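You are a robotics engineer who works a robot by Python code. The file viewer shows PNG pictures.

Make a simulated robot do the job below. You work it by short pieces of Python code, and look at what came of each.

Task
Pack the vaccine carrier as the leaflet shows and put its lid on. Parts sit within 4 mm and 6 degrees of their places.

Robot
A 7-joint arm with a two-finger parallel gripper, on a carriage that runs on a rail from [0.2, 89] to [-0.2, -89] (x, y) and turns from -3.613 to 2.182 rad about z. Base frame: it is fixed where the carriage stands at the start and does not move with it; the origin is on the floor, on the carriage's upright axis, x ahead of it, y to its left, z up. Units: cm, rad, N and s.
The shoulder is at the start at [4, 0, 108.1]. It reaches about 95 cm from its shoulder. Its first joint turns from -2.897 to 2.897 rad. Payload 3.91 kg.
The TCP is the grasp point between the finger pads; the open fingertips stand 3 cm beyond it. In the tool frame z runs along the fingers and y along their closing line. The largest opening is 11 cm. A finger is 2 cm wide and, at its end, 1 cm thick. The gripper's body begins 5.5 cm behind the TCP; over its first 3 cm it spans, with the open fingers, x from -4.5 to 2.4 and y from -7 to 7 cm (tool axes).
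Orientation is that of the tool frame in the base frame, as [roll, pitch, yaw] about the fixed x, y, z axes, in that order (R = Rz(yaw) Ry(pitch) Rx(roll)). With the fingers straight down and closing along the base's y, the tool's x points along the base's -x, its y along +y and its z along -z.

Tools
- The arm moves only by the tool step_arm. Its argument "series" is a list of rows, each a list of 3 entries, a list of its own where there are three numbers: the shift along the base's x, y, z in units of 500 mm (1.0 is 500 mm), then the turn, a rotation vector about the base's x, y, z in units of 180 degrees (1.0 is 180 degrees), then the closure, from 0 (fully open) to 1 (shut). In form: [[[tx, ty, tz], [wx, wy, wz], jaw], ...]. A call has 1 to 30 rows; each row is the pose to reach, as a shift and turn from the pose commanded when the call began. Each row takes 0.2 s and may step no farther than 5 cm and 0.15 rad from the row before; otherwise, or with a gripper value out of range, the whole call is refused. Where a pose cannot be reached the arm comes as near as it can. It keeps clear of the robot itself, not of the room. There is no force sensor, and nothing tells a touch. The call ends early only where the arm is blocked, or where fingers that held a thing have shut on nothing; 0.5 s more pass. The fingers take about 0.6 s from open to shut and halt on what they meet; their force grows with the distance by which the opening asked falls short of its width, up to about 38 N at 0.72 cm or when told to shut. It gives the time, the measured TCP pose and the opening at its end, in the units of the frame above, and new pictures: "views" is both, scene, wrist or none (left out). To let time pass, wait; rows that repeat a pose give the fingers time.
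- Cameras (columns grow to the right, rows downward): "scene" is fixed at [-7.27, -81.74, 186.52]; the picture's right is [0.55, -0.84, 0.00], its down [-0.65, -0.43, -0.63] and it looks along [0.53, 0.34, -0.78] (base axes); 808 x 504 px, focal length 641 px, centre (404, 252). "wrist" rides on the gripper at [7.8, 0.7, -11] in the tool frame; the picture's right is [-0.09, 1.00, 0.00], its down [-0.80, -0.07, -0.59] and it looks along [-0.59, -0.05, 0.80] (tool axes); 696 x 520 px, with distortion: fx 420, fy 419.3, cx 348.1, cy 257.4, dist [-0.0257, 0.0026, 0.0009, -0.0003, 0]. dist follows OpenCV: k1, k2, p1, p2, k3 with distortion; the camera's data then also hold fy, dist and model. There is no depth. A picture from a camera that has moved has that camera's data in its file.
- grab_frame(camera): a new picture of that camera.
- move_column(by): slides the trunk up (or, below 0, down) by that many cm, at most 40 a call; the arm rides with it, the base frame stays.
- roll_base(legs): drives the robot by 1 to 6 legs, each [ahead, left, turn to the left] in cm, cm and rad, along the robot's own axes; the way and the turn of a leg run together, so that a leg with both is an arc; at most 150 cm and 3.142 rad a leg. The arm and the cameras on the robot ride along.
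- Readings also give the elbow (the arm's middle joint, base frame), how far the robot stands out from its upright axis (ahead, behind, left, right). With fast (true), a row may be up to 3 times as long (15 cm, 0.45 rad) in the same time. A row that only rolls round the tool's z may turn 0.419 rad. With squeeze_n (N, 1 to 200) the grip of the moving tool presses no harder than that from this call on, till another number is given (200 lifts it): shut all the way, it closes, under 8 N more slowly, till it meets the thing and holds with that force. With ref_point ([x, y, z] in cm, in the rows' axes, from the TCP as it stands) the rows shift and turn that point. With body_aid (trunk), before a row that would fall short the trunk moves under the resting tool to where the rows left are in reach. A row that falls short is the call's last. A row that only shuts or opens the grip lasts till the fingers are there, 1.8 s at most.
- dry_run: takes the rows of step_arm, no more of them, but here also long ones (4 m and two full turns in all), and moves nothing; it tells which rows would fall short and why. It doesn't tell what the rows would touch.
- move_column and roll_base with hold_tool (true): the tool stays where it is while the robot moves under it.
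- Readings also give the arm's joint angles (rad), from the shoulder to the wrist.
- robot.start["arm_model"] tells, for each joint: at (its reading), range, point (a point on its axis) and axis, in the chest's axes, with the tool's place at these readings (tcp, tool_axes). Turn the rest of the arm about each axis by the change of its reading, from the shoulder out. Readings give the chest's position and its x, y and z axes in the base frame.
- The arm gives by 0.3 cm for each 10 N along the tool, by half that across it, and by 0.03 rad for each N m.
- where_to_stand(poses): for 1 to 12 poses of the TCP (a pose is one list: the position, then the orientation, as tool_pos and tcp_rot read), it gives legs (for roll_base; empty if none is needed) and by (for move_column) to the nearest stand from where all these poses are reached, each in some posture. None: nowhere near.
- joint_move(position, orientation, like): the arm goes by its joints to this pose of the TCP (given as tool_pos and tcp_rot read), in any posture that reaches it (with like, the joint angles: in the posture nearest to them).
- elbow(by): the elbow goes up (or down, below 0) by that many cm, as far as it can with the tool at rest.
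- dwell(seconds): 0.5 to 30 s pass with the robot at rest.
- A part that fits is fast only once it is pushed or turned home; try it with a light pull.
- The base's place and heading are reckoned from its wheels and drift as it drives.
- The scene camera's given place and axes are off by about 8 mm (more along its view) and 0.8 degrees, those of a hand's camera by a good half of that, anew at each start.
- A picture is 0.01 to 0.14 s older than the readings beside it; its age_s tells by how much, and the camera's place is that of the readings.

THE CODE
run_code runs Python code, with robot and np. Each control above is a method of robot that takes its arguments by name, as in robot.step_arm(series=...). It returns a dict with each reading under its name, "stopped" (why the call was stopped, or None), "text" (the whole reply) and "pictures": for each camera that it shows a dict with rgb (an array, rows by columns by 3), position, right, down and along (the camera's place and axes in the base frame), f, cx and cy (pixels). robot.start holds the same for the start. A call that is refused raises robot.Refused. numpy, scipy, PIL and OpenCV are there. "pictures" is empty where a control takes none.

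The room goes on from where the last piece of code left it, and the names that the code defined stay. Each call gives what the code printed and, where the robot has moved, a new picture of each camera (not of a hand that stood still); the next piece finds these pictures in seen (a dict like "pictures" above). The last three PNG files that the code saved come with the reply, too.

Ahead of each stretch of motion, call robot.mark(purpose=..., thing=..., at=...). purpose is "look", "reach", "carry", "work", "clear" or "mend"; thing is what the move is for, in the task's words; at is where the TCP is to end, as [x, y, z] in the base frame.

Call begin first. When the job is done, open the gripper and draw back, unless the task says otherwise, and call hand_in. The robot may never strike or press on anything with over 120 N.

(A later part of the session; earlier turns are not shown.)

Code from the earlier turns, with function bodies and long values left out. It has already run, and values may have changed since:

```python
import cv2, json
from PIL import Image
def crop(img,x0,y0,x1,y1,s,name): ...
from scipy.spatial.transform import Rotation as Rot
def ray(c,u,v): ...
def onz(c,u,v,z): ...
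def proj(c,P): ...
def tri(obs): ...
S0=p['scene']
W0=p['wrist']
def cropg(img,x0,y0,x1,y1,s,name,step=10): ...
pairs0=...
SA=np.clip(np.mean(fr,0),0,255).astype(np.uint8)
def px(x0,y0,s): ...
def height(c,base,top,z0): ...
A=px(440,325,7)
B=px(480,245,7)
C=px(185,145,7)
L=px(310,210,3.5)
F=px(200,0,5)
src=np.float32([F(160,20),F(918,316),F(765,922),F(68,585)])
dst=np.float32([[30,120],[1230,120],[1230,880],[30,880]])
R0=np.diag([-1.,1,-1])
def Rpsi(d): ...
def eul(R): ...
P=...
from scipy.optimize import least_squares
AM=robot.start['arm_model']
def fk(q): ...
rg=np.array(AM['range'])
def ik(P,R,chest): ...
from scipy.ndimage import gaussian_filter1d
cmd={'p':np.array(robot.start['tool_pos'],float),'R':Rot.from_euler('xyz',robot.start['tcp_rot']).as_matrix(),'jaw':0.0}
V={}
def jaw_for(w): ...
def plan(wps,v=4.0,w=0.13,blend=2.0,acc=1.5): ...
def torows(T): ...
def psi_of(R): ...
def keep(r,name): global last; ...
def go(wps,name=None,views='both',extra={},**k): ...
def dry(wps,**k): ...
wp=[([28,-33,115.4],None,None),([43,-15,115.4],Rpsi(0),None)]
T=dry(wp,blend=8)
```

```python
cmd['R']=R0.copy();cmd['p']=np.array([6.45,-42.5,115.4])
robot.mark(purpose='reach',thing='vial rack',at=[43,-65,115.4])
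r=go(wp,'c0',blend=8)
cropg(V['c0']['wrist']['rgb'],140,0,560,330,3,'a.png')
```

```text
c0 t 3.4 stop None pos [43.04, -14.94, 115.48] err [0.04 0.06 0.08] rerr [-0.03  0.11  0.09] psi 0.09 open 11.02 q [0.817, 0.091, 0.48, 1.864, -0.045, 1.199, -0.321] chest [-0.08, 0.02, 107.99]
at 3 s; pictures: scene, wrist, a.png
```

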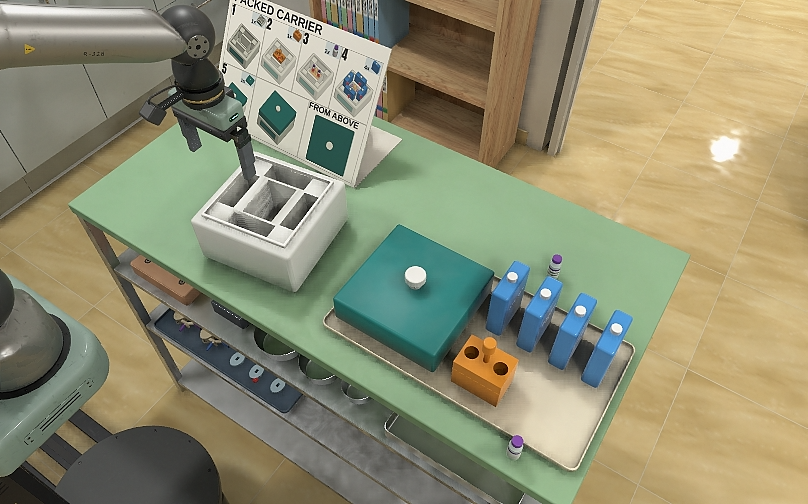

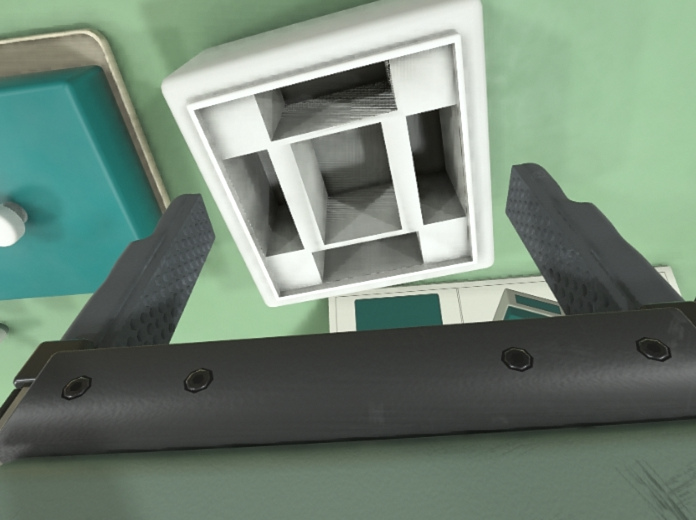

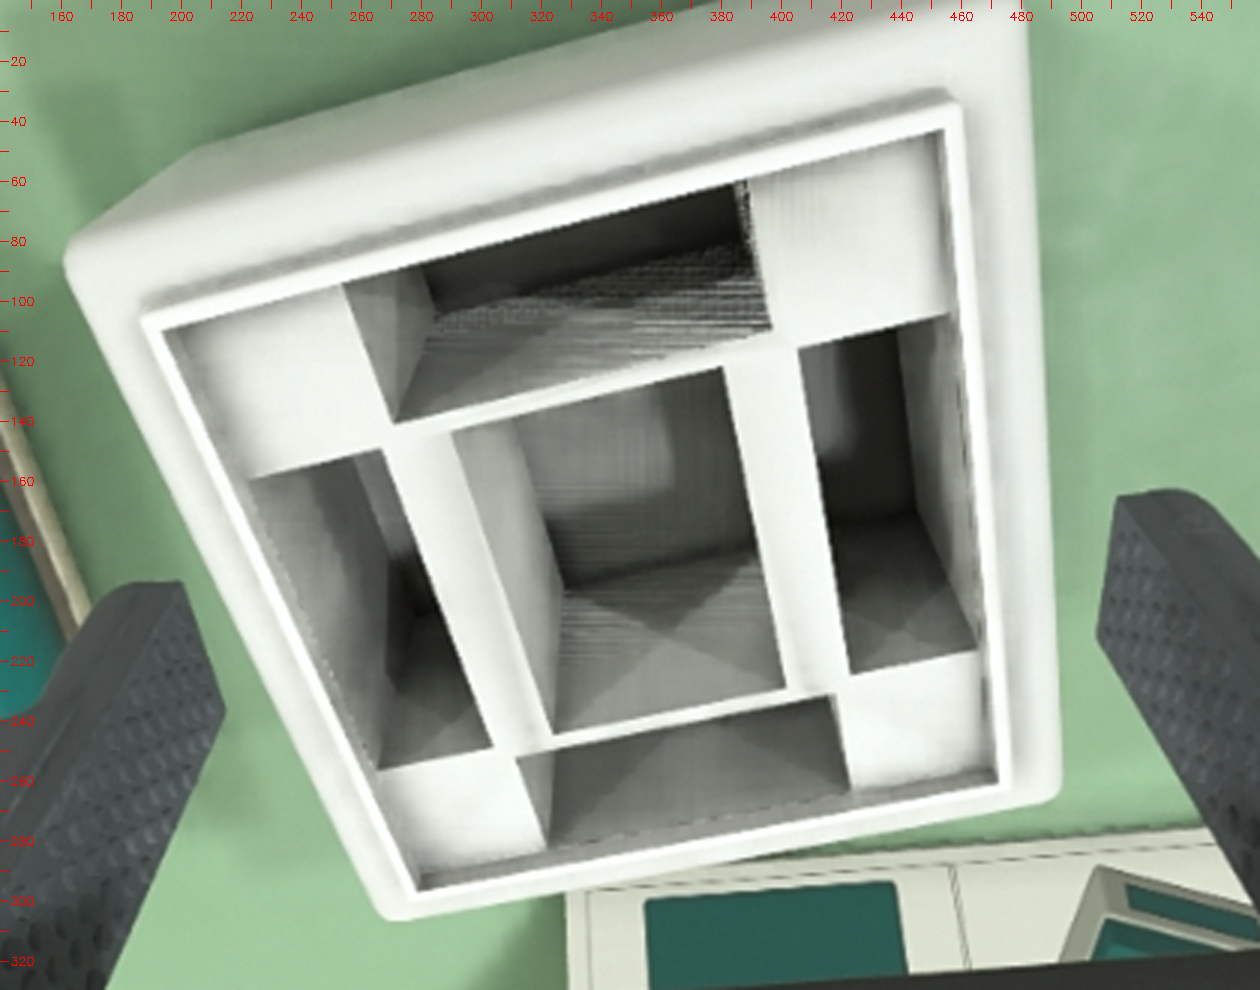

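```python
r=robot.roll_base(legs=[[-0.11,-50,0]])
print(r['text'])
r2=robot.grab_frame(camera='wrist');r2['pictures'].update(r['pictures'])
cmd['p']=cmd['p']+np.array([-0.11,-50,0])
keep(r2,'r0')
cropg(V['r0']['wrist']['rgb'],140,0,560,330,3,'a.png')
```

```text
t: 6.2
tool_pos: [42.7, -65.3, 115.55]
tcp_rot: [3.139, 0.002, 3.137]
opening: 11.02
joint angles: [0.819, 0.089, 0.478, 1.864, -0.044, 1.197, -0.325]
elbow: [9.98, -53.79, 145.52]
trunk travel left (down, up): [-52.6, 6.4]
robot x, y, heading: [0.06, -50.38, -0.002]
stands out: [47.9, 20.9, 160.1, 59.9]
chest position: [-0.07, -50.18, 108.11]
chest axes: [[1.0, -0.0047, 0.0], [0.0047, 1.0, 0.0006], [0.0, -0.0006, 1.0]]
Traceback (most recent call last):
  File "code10", line 6, in <module>
    keep(r2,'r0')
    ~~~~^^^^^^^^^
  File "code8", line 33, in keep
    R=Rot.from_euler('xyz',r['tcp_rot']).as_matrix()
                           ~^^^^^^^^^^^
KeyError: 'tcp_rot'
at 6 s; pictures: scene, wrist
```

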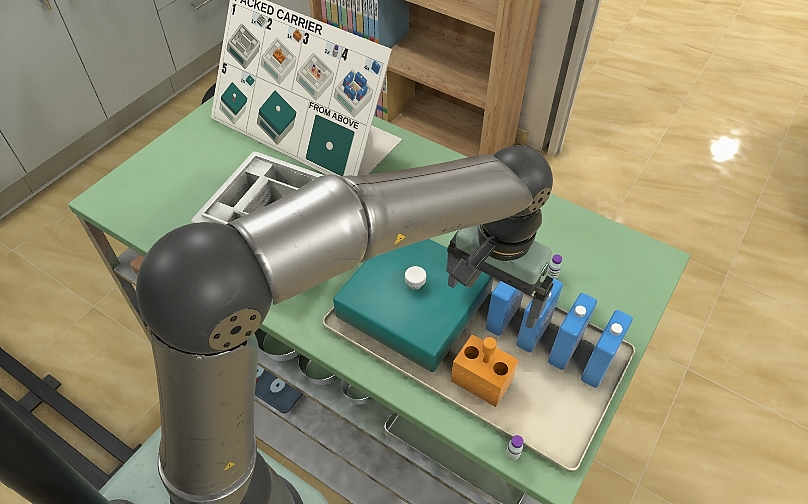

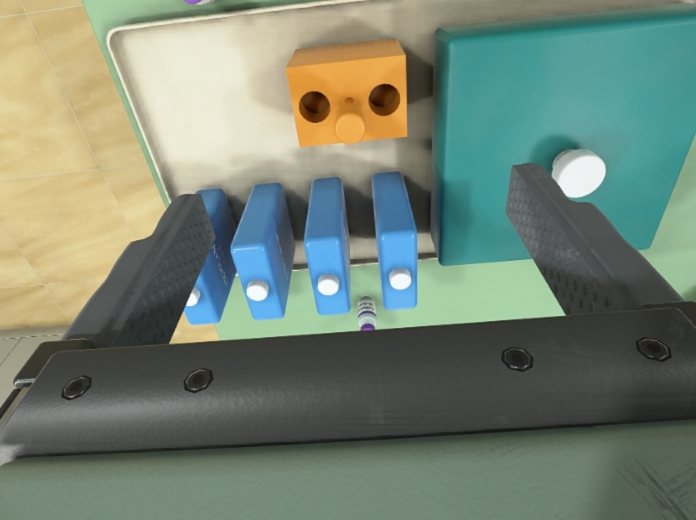

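```python
r['pictures'].update(r2['pictures'])
cmd['R']=Rpsi(-0.3);cmd['p']=np.array([42.7,-65.32,115.52])
keep(r,'r0')
def he(v):
    c=v['wrist'];Rc=np.stack([c['right'],c['down'],c['along']],1)
    return v['R'].T@(c['position']-v['p']),v['R'].T@Rc
for k in V:
    t,Rc=he(V[k]);print(k,np.round(t,3).tolist(),np.round(Rot.from_matrix(Rc).as_rotvec(),4).tolist())
cropg(V['r0']['wrist']['rgb'],275,25,425,160,8,'a.png',5)
cropg(V['r0']['wrist']['rgb'],170,160,430,340,5,'b.png',5)
cropg(V['r0']['wrist']['rgb'],420,0,696,280,4,'c.png',5)
```

```text
r0 t 6.2 stop None pos [42.7, -65.3, 115.55] err [0.   0.02 0.03] rerr [ 0.15 -0.12  0.04] psi -0.26 open 11.02 q [0.819, 0.089, 0.478, 1.864, -0.044, 1.197, -0.325] chest [-0.07, -50.18, 108.11]
w0 [7.749, 0.706, -11.04] [-0.4805, -0.5257, 1.5992]
c0 [7.791, 0.736, -11.035] [-0.4832, -0.5271, 1.5984]
r0 [7.54, 0.504, -10.984] [-0.4787, -0.5267, 1.5952]
at 6 s; pictures: a.png, b.png, c.png
```

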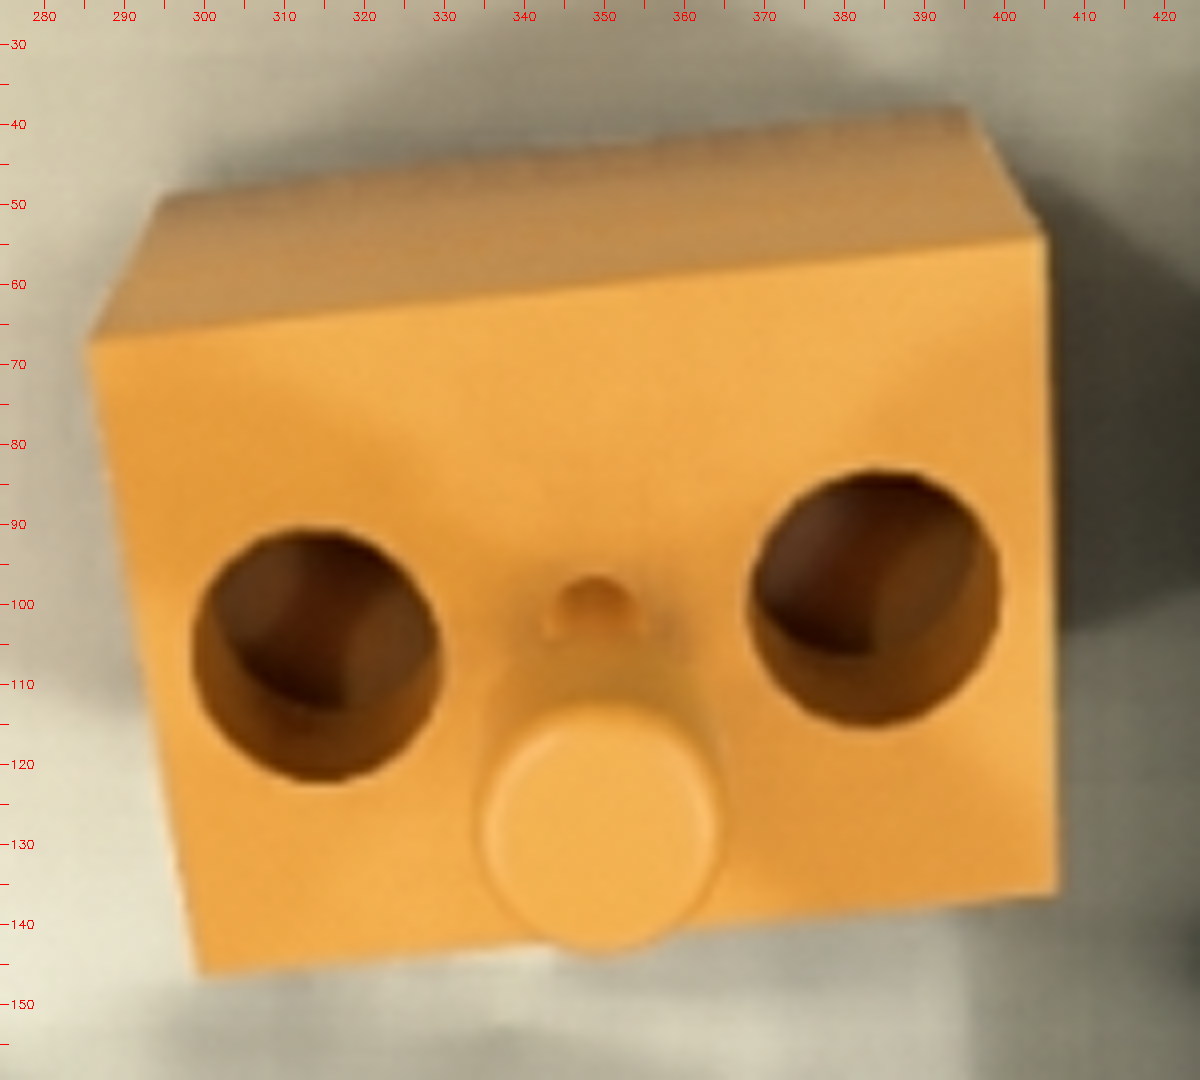

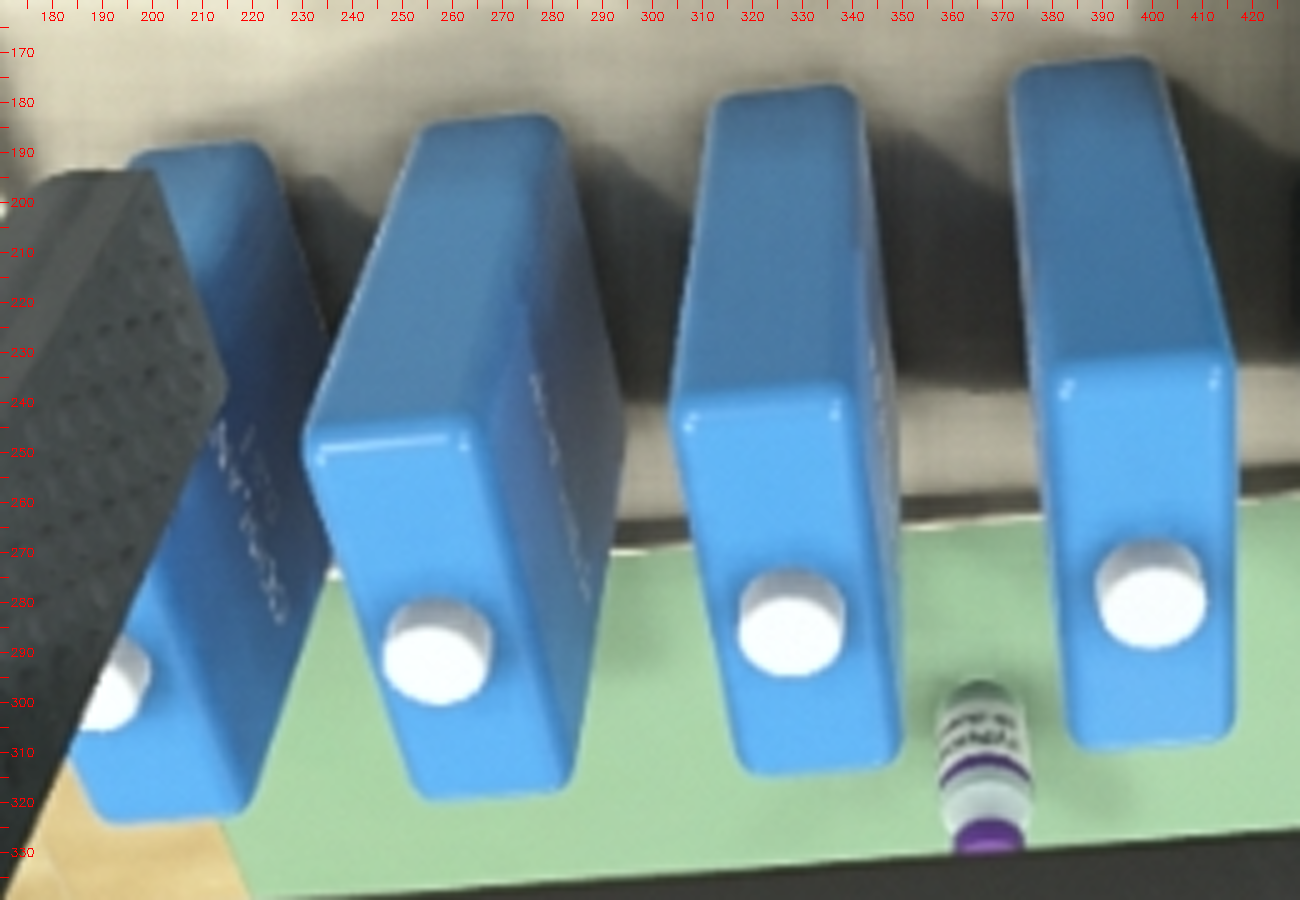

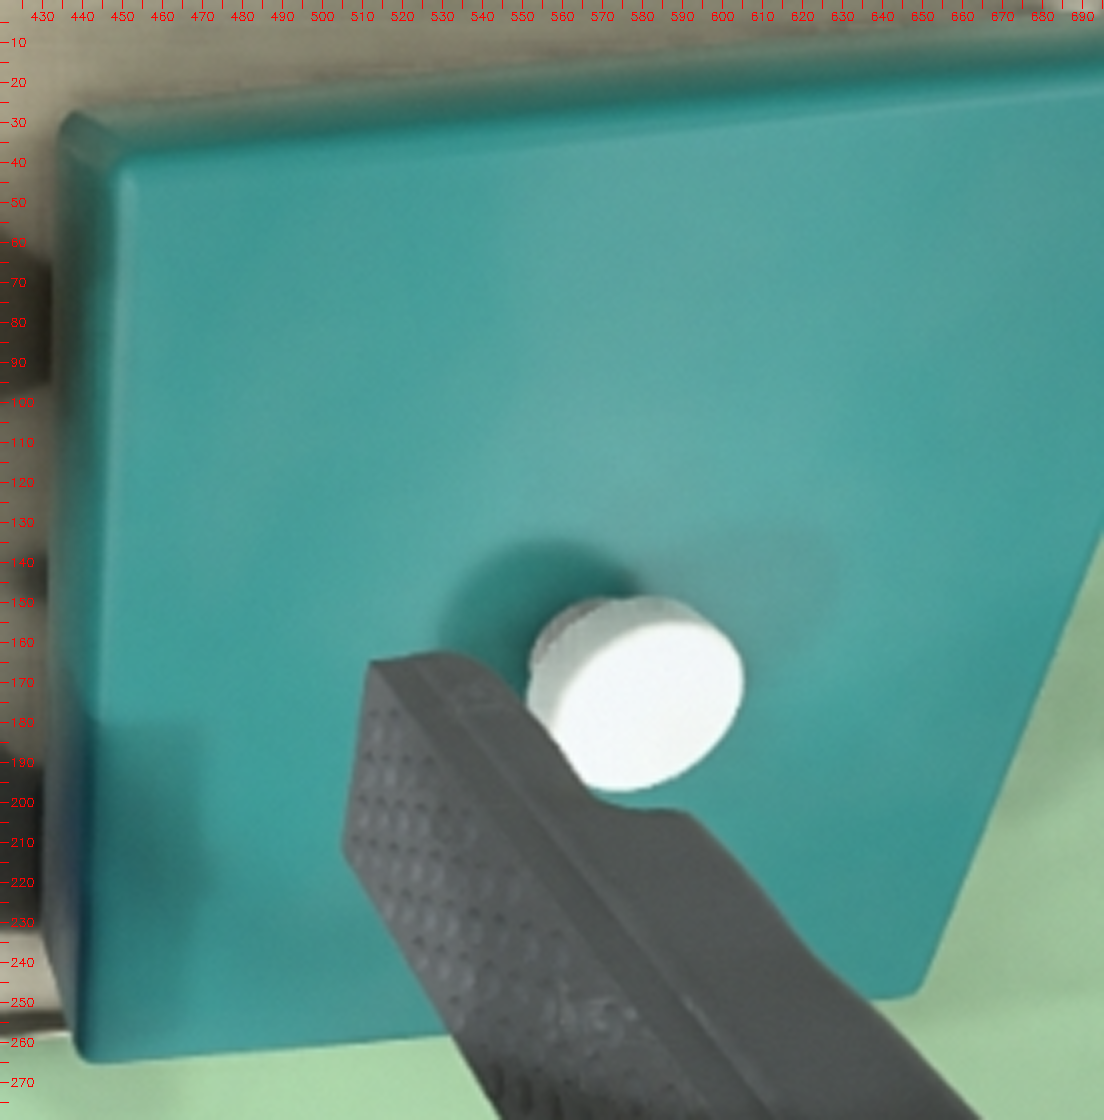

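```python
HEt=np.array([7.77,0.72,-11.04]);HER=Rot.from_rotvec([-0.4815,-0.5263,1.5988]).as_matrix()
def toolpose(v):
    c=V[v]['wrist'];Rc=Rot.from_matrix(np.stack([c['right'],c['down'],c['along']],1)).as_matrix()
    R=Rc@HER.T;return c['position']-R@HEt,R
for k in V: 
    a,b=toolpose(k);print(k,a,np.degrees(Rot.from_matrix(b@R0.T).as_rotvec()))
PR={};X={}
def par(n,v,s):
    v=np.atleast_1d(np.array(v,float));PR[n]=(v.copy(),np.ones(len(v))*np.array(s,float));X[n]=v.copy()
par('he',[0]*6,[.35]*3+[.006]*3);par('sc',[0]*6,[.8]*3+[.012]*3)
par('drift',[0,0,0,0,0,0],[.15,.6,.1,.001,.001,.004])
par('car',[48.5,-15,98.3,np.radians(8)],[5,5,5,1]);par('cdim',[4.5,3.15,5.0,4.5,8.4,0.8,8.5,8.5],2) # a,b,s0,sl,li,lh,dwell,dslot
par('rack',[43,-64.7,94.6,np.pi/2],[5,5,5,1]);par('rdim',[4.35,3.05,6.7,2.7,1.25,5.6,1.0,2.2],2) # a,b,h,holeoff,holer,knobh,knobr,holedepth
par('fin',[1.0,3.0,5.5],[.15,.1,.03])
def rv(r):
    return cv2.Rodrigues(np.array(r,float))[0]
_tp={}
def tp(v,X):
    if v not in _tp:_tp[v]=toolpose(v)
    p_,R=_tp[v]
    if v in('w0','c0'):
        D=rv(X['drift'][3:]);o=np.array([0,0,108.]);p_=D@(p_-o)+o+X['drift'][:3];R=D@R
    n='n_'+v
    if n in X: p_=p_+X[n][:3];R=rv(X[n][3:])@R
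    return p_,R
def cam(v,X_=None):
    X_=X if X_ is None else X_
    if v=='S':
        c=dict(S0);Rc=rv(X_['sc'][3:])@np.stack([c['right'],c['down'],c['along']],1);pos=c['position']+X_['sc'][:3];c['rgb']=SA
    else:
        if v.startswith('T:'): c=dict(V[v[2:]]['wrist']);p_,R=np.zeros(3),R0   # hand-fixed frame, z up
        else: c=dict(V[v]['wrist']);p_,R=tp(v,X_)
        pos=p_+R@(HEt+X_['he'][:3]);Rc=R@rv(X_['he'][3:])@HER
    c.update(position=pos,right=Rc[:,0],down=Rc[:,1],along=Rc[:,2]);return c
def Wd(pose,L):
    c,s=np.cos(pose[3]),np.sin(pose[3]);R=np.array([[c,-s,0],[s,c,0],[0,0,1]])
    if len(pose)>4:R=rv([pose[4],pose[5],0])@R
    return np.array(L,float)@R.T+pose[:3]
def carpt(kind,i,j):
    def f(X):
        a,b,s0,sl,li,lh,dw,ds=X['cdim']
        return Wd(X['car'],{'w':(i*a,j*b,0),'x':(i*s0,j*sl,0),'y':(i*sl,j*s0,0),'l':(i*li,j*li,lh),'wf':(i*a,j*b,-dw),'xf':(i*s0,j*sl,-ds),'yf':(i*sl,j*li,-ds),'xo':(i*li,j*sl,0),'yo':(i*sl,j*li,0)}[kind])
    return f
def rackpt(kind,i=0,j=0,pose='rack'):
    def f(X):
        a,b,h,ho,hr,kh,kr,hd=X['rdim']
        return Wd(X[pose],{'t':(i*a,j*b,0),'b':(i*a,j*b,-h),'h':(i*ho,0,0),'hb':(i*ho,0,-hd),'k':(0,0,kh)}[kind])
    return f
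OB={}  # key -> (view, residual function(X,cam))
def addview(v):
    if v!='S' and not v.startswith('T:') and 'n_'+v not in X: par('n_'+v,[0]*6,[.04]*3+[.0015]*3)
def obp(key,v,f,uv,s=0.6):
    addview(v);uv=np.array(uv,float);OB[(v,key)]=(v,lambda X,c:(proj(c,f(X))[0]-uv)/s)
def free(n,obs,s=0.6):
    par('P_'+n,tri([(cam(v),*uv) for v,uv in obs])[0],30)
    for v,uv in obs: obp(n,v,lambda X,n=n:X['P_'+n],uv,s)
def solve(names=None,keys=None,show=True):
    names=list(X) if names is None else names;keys=list(OB) if keys is None else keys
    idx=np.cumsum([0]+[len(X[n]) for n in names])
    def un(x):
        Y=dict(X);Y.update({n:x[idx[i]:idx[i+1]] for i,n in enumerate(names)});return Y
    def res(x,det=False):
        Y=un(x);cs={v:cam(v,Y) for v in {OB[k][0] for k in keys}}
        o=[OB[k][1](Y,cs[OB[k][0]]) for k in keys]
        if det:return o
        o=np.concatenate(o);o=np.sign(o)*np.sqrt(2*4*(np.sqrt(1+o*o/4)-1))
        return np.concatenate([o]+[(Y[n]-PR[n][0])/PR[n][1] for n in names])
    s=least_squares(res,np.concatenate([X[n] for n in names]),x_scale='jac',max_nfev=25,ftol=1e-5)
    X.update(un(s.x));sd=np.sqrt(np.diag(np.linalg.inv(s.jac.T@s.jac)))
    if show:
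        print('cost',round(s.cost,1),'n',len(s.fun))
        for i,n in enumerate(names):
            if (show is True and not n.startswith('n_')) or (show is not True and n in show): print(n,np.round(X[n],3).tolist(),'+-',np.round(sd[idx[i]:idx[i+1]],3).tolist())
        print('bad',[(k,round(float(np.abs(o).max()),1)) for k,o in zip(keys,res(s.x,True)) if np.abs(o).max()>2.5])
Q=px(140,0,3)
for k,uv in {('w',-1,-1):(451,430),('w',-1,1):(722,365),('w',1,1):(786,687),('w',1,-1):(553,735),('x',-1,-1):(394,424),('x',-1,1):(774,329),('x',1,-1):(515,757),('x',1,1):(835,693),('y',-1,-1):(383,447),('y',1,-1):(494,746),('y',-1,1):(797,348),('y',1,1):(850,675),('l',-1,-1):(161,330),('l',-1,1):(944,128),('l',1,1):(998,783),('l',1,-1):(419,891),('wf',1,-1):(565,592),('xf',-1,-1):(436,314),('yf',1,1):(918,510)}.items(): obp(('car',)+k,'c0',carpt(*k),Q(*uv),1.2 if 'f' in k[0] else .6)
for k,uv in {('w',-1,1):(403,462),('w',-1,-1):(603,535),('w',1,-1):(782,315),('w',1,1):(582,243),('y',-1,1):(338,437),('y',1,1):(526,218),('x',1,1):(548,214),('x',1,-1):(830,314),('y',-1,-1):(662,560),('y',1,-1):(835,333),('x',-1,-1):(632,568),('x',-1,1):(345,462),('l',-1,1):(132,474),('l',-1,-1):(692,695),('l',1,-1):(1020,260),('l',1,1):(495,75)}.items(): obp(('car',)+k,'S',carpt(*k),C(*uv))
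Q=px(275,25,8)
# rack frame: X=+y, Y=-x
for k,uv in {('t',-1,1):(86,342),('t',1,1):(1047,234),('t',1,-1):(1059,893),('t',-1,-1):(198,976),('b',-1,1):(163,194),('b',1,1):(967,102),('h',-1,0):(317,655),('h',1,0):(875,599),('k',0,0):(599,829)}.items(): obp(('rack',)+k,'r0',rackpt(*k),Q(*uv),.5)
for k,uv in {('t',1,1):(92,257),('t',-1,1):(427,445),('t',-1,-1):(553,246),('t',1,-1):(225,65),('b',-1,1):(390,577),('b',1,1):(77,392),('h',1,0):(221,192),('h',-1,0):(425,305),('k',0,0):(350,125)}.items(): obp(('rack',)+k,'S',rackpt(*k),A(*uv),.5)
obp(('rack','hb'),'r0',rackpt('hb',-1),Q(326,590),1);obp(('rack','hb2'),'r0',rackpt('hb',1),Q(862,535),1)
Q=px(170,160,5)
for i,(a,b) in enumerate([((227,218),(1152,607)),((461,337),(792,635)),((703,457),(437,663))]): free('cap%d'%i,[('S',B(*a)),('r0',Q(*b))])
free('lidknob',[('S',L(369,227)),('r0',px(420,0,4)(648,706))],.8)
for i,(a,b) in enumerate(pairs0[:4]): free('sh%d'%i,[('S',a),('w0',b)])
for (i,j),uv in {(1,1):(512.2,164.8),(-1,1):(505,211.5),(1,-1):(199.7,193.5),(-1,-1):(214.9,236.5)}.items():
    obp(('fin',i,j),'T:r0',lambda X,i=i,j=j:R0@np.array([i*X['fin'][0],j*X['fin'][2],X['fin'][1]]),uv,.8)
solve()
```

```text
w0 [  6.5  -42.52 115.42] [-0.04  0.06  0.07]
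c0 [ 43.04 -14.92 115.49] [-0.01  0.02  0.11]
r0 [ 42.92 -65.53 115.49] [-0.03 -0.04 -0.09]
cost 17.8 n 237
he [-0.263, -0.319, 0.531, -0.004, -0.003, 0.007] +- [0.061, 0.047, 0.121, 0.002, 0.003, 0.002]
sc [0.759, -0.377, -0.085, -0.012, -0.003, -0.001] +- [0.51, 0.456, 0.401, 0.004, 0.004, 0.003]
drift [-0.036, 0.117, -0.002, 0.0, -0.0, -0.0] +- [0.134, 0.331, 0.097, 0.001, 0.001, 0.003]
car [50.397, -15.589, 97.023, 0.142] +- [0.205, 0.333, 0.287, 0.004]
cdim [4.562, 3.283, 5.051, 4.564, 8.597, 0.807, 8.321, 8.68] +- [0.042, 0.034, 0.042, 0.039, 0.068, 0.049, 0.267, 0.222]
rack [45.171, -65.853, 92.656, 1.572] +- [0.123, 0.067, 0.315, 0.004]
rdim [4.437, 3.119, 7.017, 2.737, 1.25, 5.671, 1.0, 2.226] +- [0.038, 0.032, 0.14, 0.032, 2.0, 0.109, 2.0, 0.209]
fin [0.939, 2.954, 5.515] +- [0.017, 0.096, 0.029]
P_cap0 [58.76, -62.849, 98.484] +- [0.64, 0.117, 0.784]
P_cap1 [58.958, -69.082, 98.217] +- [0.376, 0.098, 0.471]
P_cap2 [58.911, -75.345, 98.278] +- [0.279, 0.136, 0.359]
P_lidknob [52.163, -47.483, 94.882] +- [0.453, 0.428, 0.803]
P_sh0 [39.734, -15.681, 38.506] +- [0.592, 0.641, 1.477]
P_sh1 [39.992, -8.435, 38.063] +- [0.671, 0.791, 1.662]
P_sh2 [39.905, -1.822, 38.187] +- [0.747, 0.961, 1.842]
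P_sh3 [38.581, 6.279, 67.493] +- [0.494, 0.751, 0.893]
bad []
at 6 s; pictures: none, as the robot has not moved
```

```python
cmd['p']=np.array([42.9,-65.57,115.44]);cmd['R']=Rpsi(-0.15)
robot.mark(purpose='reach',thing='vial rack',at=[45.17,-65.85,98.3])
r=go([([45.17,-65.85,105],Rpsi(90),jaw_for(5.5))],'r1',w=.145)
print(toolpose('r1')[0])
def overlay(v,segs,box,s,name,pts=[]):
    c=cam(v);x0,y0,x1,y1=box
    im=cv2.resize(np.ascontiguousarray(c['rgb'][y0:y1,x0:x1]),None,fx=s,fy=s,interpolation=cv2.INTER_CUBIC)
    for P_ in segs:
        P_=np.array(P_)
        if len(P_)==2:P_=np.linspace(P_[0],P_[1],8)
        uv=((proj(c,P_)-[x0,y0]+.5)*s-.5)
        cv2.polylines(im,[np.round(uv*16).astype(np.int32)],False,(255,0,0),1,cv2.LINE_AA,4)
    for q in pts:
        uv=((np.array(q)-[x0,y0]+.5)*s-.5);cv2.circle(im,tuple(int(a) for a in np.round(uv)),1,(0,255,0),-1)
    Image.fromarray(im).save(name)
def rect(x0,x1,y0,y1,z): 
    c=[(x0,y0,z),(x1,y0,z),(x1,y1,z),(x0,y1,z)];return [np.array([c[i],c[(i+1)%4]]) for i in range(4)]
def circ(x,y,z,r,a0=0,a1=360,n=40):
    t=np.radians(np.linspace(a0,a1,n));return np.stack([x+r*np.cos(t),y+r*np.sin(t),z+0*t],1)
def racksegs(pose):
    a,b,h,ho,hr,kh,kr,hd=X['rdim']
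    return [Wd(pose,s) for s in rect(-a,a,-b,b,0)+rect(-a,a,-b,b,-h)+[circ(ho,0,0,hr),circ(-ho,0,0,hr),circ(0,0,kh,kr)]]
def carsegs(pose=None):
    a,b,s0,sl,li,lh,dw,ds=X['cdim'];pose=X['car'] if pose is None else pose
    return [Wd(pose,s) for s in rect(-a,a,-b,b,0)+rect(s0,li,-sl,sl,0)+rect(-li,-s0,-sl,sl,0)+rect(-sl,sl,s0,li,0)+rect(-sl,sl,-li,-s0,0)+rect(-li,li,-li,li,lh)]
overlay('r1',racksegs(X['rack']),(220,20,500,290),4,'a.png')
```

```text
r1 t 9.4 stop None pos [44.91, -65.52, 105.0] err [-0.26  0.33  0.  ] rerr [ 0.06  0.15 -0.01] psi 89.99 open 5.62 q [0.906, 0.293, 0.642, 1.969, -0.215, 0.949, -1.733] chest [-0.09, -50.21, 108.0]
[ 45.1  -65.66 104.91]
at 9 s; pictures: scene, wrist, a.png
```

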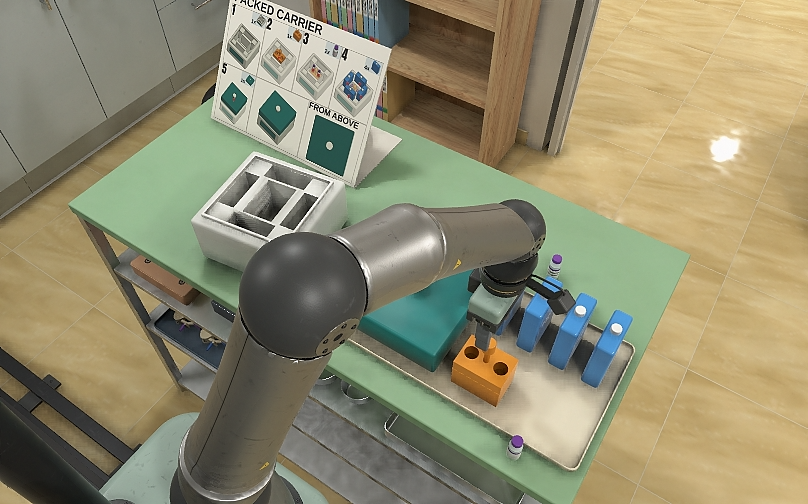

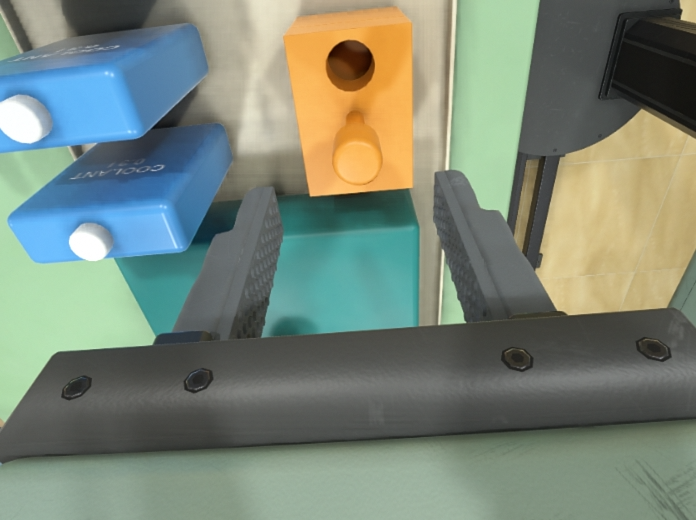

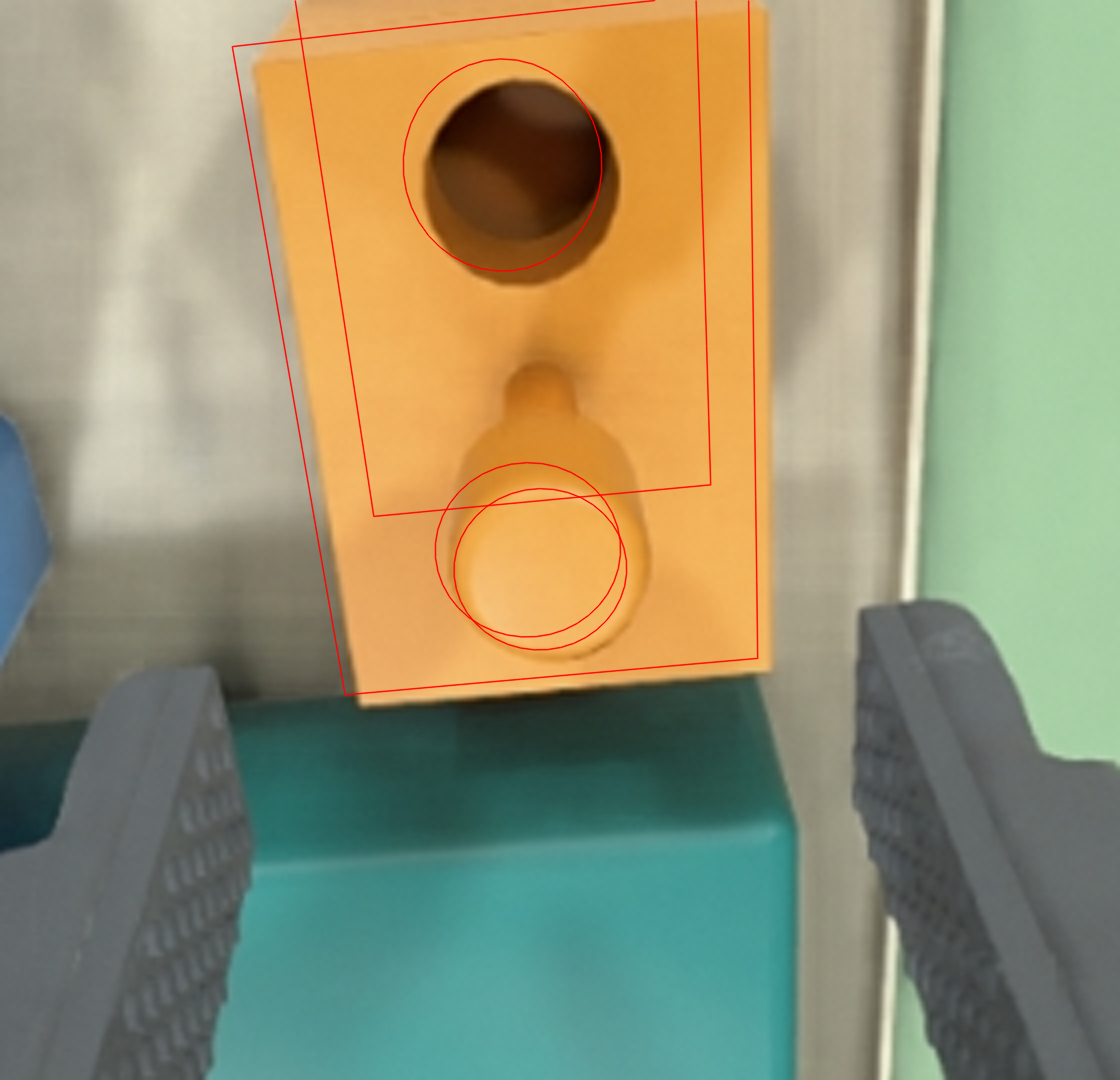

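```python
from scipy.ndimage import map_coordinates
def undist(c,uv):
    uv=np.array(uv,float)
    if 'dist' in c:
        K=np.array([[c['f'],0,c['cx']],[0,c['fy'],c['cy']],[0,0,1]])
        xy=cv2.undistortPoints(uv.reshape(-1,1,2),K,np.array(c['dist']))[:,0]
    else: xy=(uv-[c['cx'],c['cy']])/c['f']
    return np.c_[xy,np.ones(len(xy))]
def Rc_(c): return np.stack([c['right'],c['down'],c['along']],1)
def snap(img,uv,nrm,w=3,thr=3):
    im=img.astype(float);t=np.arange(-w-1,w+1.01,.25);out=[]
    for q,n in zip(uv,nrm):
        if not(3<q[0]<im.shape[1]-4 and 3<q[1]<im.shape[0]-4):continue
        tg=np.array([-n[1],n[0]]);pr=0
        for k in(-1,0,1):
            P_=q+k*tg+t[:,None]*n
            pr=pr+np.stack([map_coordinates(im[...,ch],[P_[:,1],P_[:,0]],order=1,mode='nearest') for ch in range(3)],1)/3
        g=np.linalg.norm(gaussian_filter1d(pr,2.5,axis=0,order=1,mode='nearest'),axis=1)*4
        i=4+np.argmax(g[4:-4])
        if g[i]<thr or i<=4 or i>=len(t)-5:continue
        d=.5*(g[i-1]-g[i+1])/(g[i-1]-2*g[i]+g[i+1]);out.append(q+(t[i]+.25*d)*n)
    return np.array(out).reshape(-1,2)
def snapcurve(c,P_,w=3,thr=3):
    uv=proj(c,P_);tg=np.gradient(uv,axis=0);tg/=np.linalg.norm(tg,axis=1)[:,None]
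    return snap(c['rgb'],uv,np.c_[-tg[:,1],tg[:,0]],w,thr)
EP={}
def obline(key,v,f,t0=.1,t1=.9,n=14,w=3,s=.3,pts=None,thr=3):
    addview(v);c=cam(v);a,b=f(X)
    if pts is None: pts=snapcurve(c,a+np.linspace(t0,t1,n)[:,None]*(b-a),w,thr)
    if len(pts)<2: print('no edge',key);OB.pop((v,key),None);return
    m=undist(c,pts);EP[(v,key)]=pts;s=s*np.sqrt(max(len(pts)/3,1))
    def r(X,c):
        a,b=f(X);N=np.cross(a-c['position'],b-c['position'])@Rc_(c)
        return m@N/np.hypot(N[0],N[1])*c['f']/s
    OB[(v,key)]=(v,r)
def obcirc(key,v,f,a0=0,a1=345,n=24,w=3,s=.3,pts=None,thr=3):
    # f -> (centre, radius), horizontal circle
    addview(v);c=cam(v);ce,ra=f(X)
    if pts is None: pts=snapcurve(c,circ(*ce,ra,a0,a1,n),w,thr)
    m=undist(c,pts);EP[(v,key)]=pts;s=s*np.sqrt(max(len(pts)/6,1))
    def r(X,c):
        ce,ra=f(X);d=m@Rc_(c).T;t=(ce[2]-c['position'][2])/d[:,2];P_=c['position']+d*t[:,None]
        return (np.linalg.norm((P_-ce)[:,:2],axis=1)-ra)/t*c['f']/s
    OB[(v,key)]=(v,r)
def eps(v): return [q for k in EP if k[0]==v and k in OB for q in EP[k]]
def two(f,g): return lambda X:(f(X),g(X))
Q=px(220,20,4)
for k,uv in {('t',-1,-1):(254,65),('t',-1,1):(769,10),('t',1,1):(774,671),('t',1,-1):(360,707),('h',-1,0):(522,188),('k',0,0):(550,570)}.items(): obp(('rack',)+k,'r1',rackpt(*k),Q(*uv),.8)
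for (i,j),uv in {(1,1):(861,607),(-1,1):(853,797),(1,-1):(214,667),(-1,-1):(255,848)}.items():
    obp(('fin',i,j),'T:r1',lambda X,i=i,j=j:R0@np.array([i*X['fin'][0],j*(X['fin'][2]-2.7),X['fin'][1]]),Q(*uv),.8)
solve(show=['he','rack','rdim','n_r0','n_r1','fin'])
cs=[(-1,-1),(-1,1),(1,1),(1,-1)]
def rackedges(v,pose='rack',edges=range(4),holes=(-1,1),w=3):
    for e in edges: obline(('re',pose,e),v,two(rackpt('t',*cs[e],pose=pose),rackpt('t',*cs[(e+1)%4],pose=pose)),w=w)
    for i in holes: obcirc(('rh',pose,i),v,lambda X,i=i:(rackpt('h',i,pose=pose)(X),X['rdim'][4]),w=w)
rackedges('r0');rackedges('r1',holes=(-1,));rackedges('S',w=2)
obp('cap0','r1',lambda X:X['P_cap0'],(88,245),1.5);obp('cap1','r1',lambda X:X['P_cap1'],(18,122),1.5)
solve(show=['he','sc','rack','rdim','n_r0','n_r1','fin','car','cdim','P_cap0','P_cap1'])
overlay('r1',racksegs(X['rack']),(220,0,500,270),4,'a.png',eps('r1'))
cropg(V['r1']['wrist']['rgb'],0,10,250,275,4,'b.png',5)
```

```text
cost 22.0 n 263
he [-0.222, -0.337, 0.429, -0.006, -0.002, 0.007] +- [0.056, 0.038, 0.112, 0.002, 0.003, 0.002]
rack [44.959, -65.804, 93.013, 1.572] +- [0.041, 0.044, 0.186, 0.003]
rdim [4.398, 3.096, 7.011, 2.707, 1.25, 5.638, 1.0, 2.209] +- [0.026, 0.022, 0.132, 0.024, 2.0, 0.091, 2.0, 0.208]
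fin [0.96, 2.961, 5.556] +- [0.013, 0.096, 0.021]
n_r0 [-0.019, 0.014, -0.004, 0.0, 0.0, -0.0] +- [0.036, 0.037, 0.038, 0.001, 0.001, 0.001]
n_r1 [0.018, -0.013, 0.007, -0.0, -0.0, 0.0] +- [0.036, 0.037, 0.038, 0.001, 0.001, 0.001]
bad []
cost 44.0 n 550
he [-0.178, -0.336, 0.409, -0.006, -0.004, 0.007] +- [0.052, 0.036, 0.11, 0.002, 0.002, 0.002]
sc [1.141, -0.334, -0.29, -0.011, -0.001, 0.0] +- [0.406, 0.437, 0.348, 0.004, 0.004, 0.003]
car [50.239, -15.778, 97.233, 0.142] +- [0.188, 0.305, 0.264, 0.003]
cdim [4.542, 3.269, 5.029, 4.544, 8.56, 0.804, 8.291, 8.642] +- [0.04, 0.032, 0.039, 0.036, 0.062, 0.049, 0.263, 0.217]
rack [44.985, -65.801, 93.023, 1.571] +- [0.039, 0.041, 0.153, 0.002]
rdim [4.413, 3.096, 7.033, 2.705, 1.215, 5.602, 1.0, 2.288] +- [0.018, 0.014, 0.116, 0.012, 0.007, 0.074, 2.0, 0.202]
fin [0.963, 2.961, 5.565] +- [0.013, 0.096, 0.02]
n_r0 [-0.033, 0.018, -0.012, 0.0, 0.001, -0.0] +- [0.035, 0.036, 0.035, 0.001, 0.001, 0.001]
P_cap0 [58.509, -62.811, 98.712] +- [0.163, 0.077, 0.224]
P_cap1 [58.562, -68.987, 98.659] +- [0.176, 0.061, 0.242]
n_r1 [0.032, -0.017, 0.016, 0.0, -0.001, 0.0] +- [0.036, 0.036, 0.036, 0.001, 0.001, 0.001]
bad [(('r0', ('re', 'rack', 3)), 3.1), (('S', ('re', 'rack', 3)), 3.2)]
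at 9 s; pictures: a.png, b.png
```

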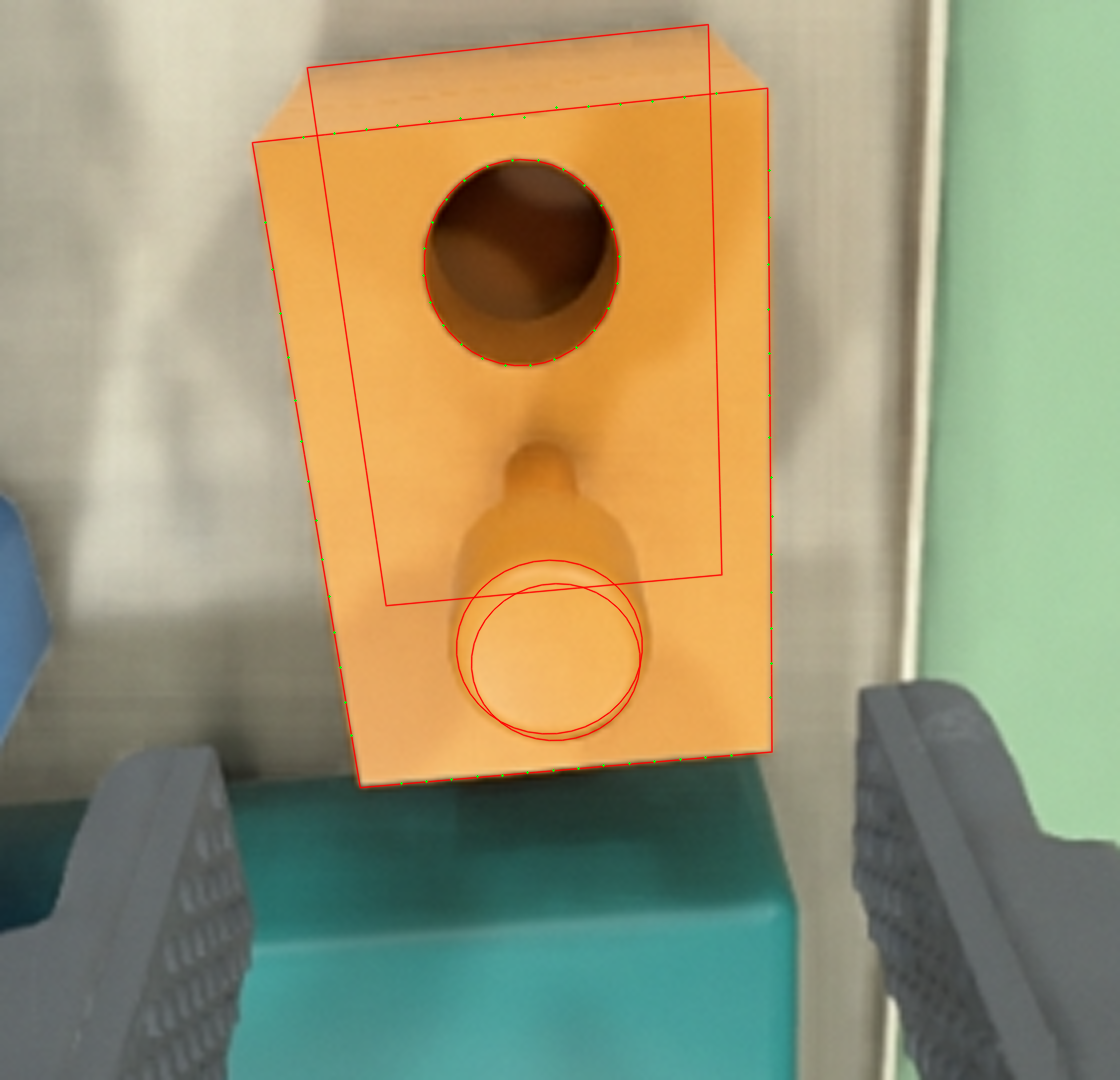

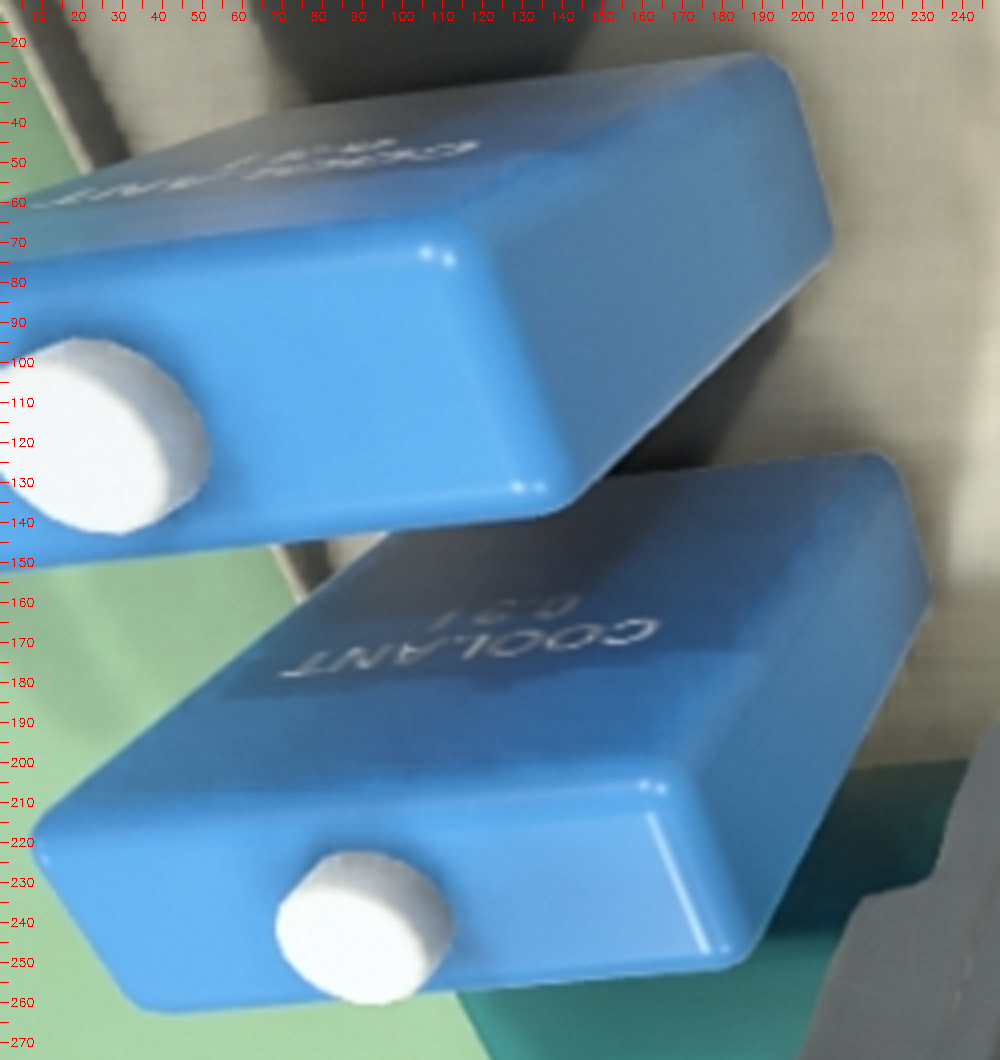

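```python
def anchor(v,rot=True):
    p_,R=tp(v,X);print('anchor shift',p_-cmd['p'],np.degrees(Rot.from_matrix(R@cmd['R'].T).as_rotvec()))
    cmd['p']=p_.copy()
    if rot: cmd['R']=R.copy()
def grip(j,name=None,sq=None,views='both'):
    kw=dict(series=[[[0,0,0],[0,0,0],float(j)]])
    if sq: kw['squeeze_n']=sq
    if name: kw['views']=views
    r=robot.step_arm(**kw);cmd['jaw']=float(j);keep(r,name);return r
def show(v):
    p_,R=tp(v,X);print(v,'tool',p_,'minus cmd',p_-cmd['p'],np.degrees(Rot.from_matrix(R@cmd['R'].T).as_rotvec()))
anchor('r1')
robot.mark(purpose='reach',thing='vial rack',at=[44.99,-65.8,98.4])
go([([44.99,-65.8,98.4],Rpsi(90),jaw_for(3.6))],'r2');show('r2')
grip(1,'r3',sq=30);show('r3')
overlay('r2',racksegs(X['rack']),(220,70,500,340),4,'a.png')
overlay('r3',racksegs(X['rack']),(220,70,500,340),4,'b.png')
```

```text
anchor shift [-0.04  0.17 -0.08] [-0.01  0.    0.14]
r2 t 10.6 stop None pos [44.84, -65.68, 98.42] err [-0.15  0.12  0.02] rerr [ 0.06  0.21 -0.41] psi 89.59 open 3.6 q [0.852, 0.4, 0.585, 2.04, -0.307, 0.791, -1.651] chest [-0.08, -50.21, 108.01]
r2 tool [ 44.92 -65.76  98.45] minus cmd [-0.07  0.04  0.05] [ 0.04  0.25 -0.36]
r3 t 11.3 stop None pos [44.83, -65.71, 98.41] err [-0.16  0.09  0.01] rerr [ 0.06  0.21 -0.41] psi 89.59 open 2.1 q [0.852, 0.4, 0.585, 2.04, -0.307, 0.791, -1.651] chest [-0.08, -50.22, 108.01]
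r3 tool [ 44.91 -65.78  98.44] minus cmd [-0.08  0.02  0.04] [ 0.04  0.27 -0.37]
at 11 s; pictures: scene, wrist, a.png, b.png
```

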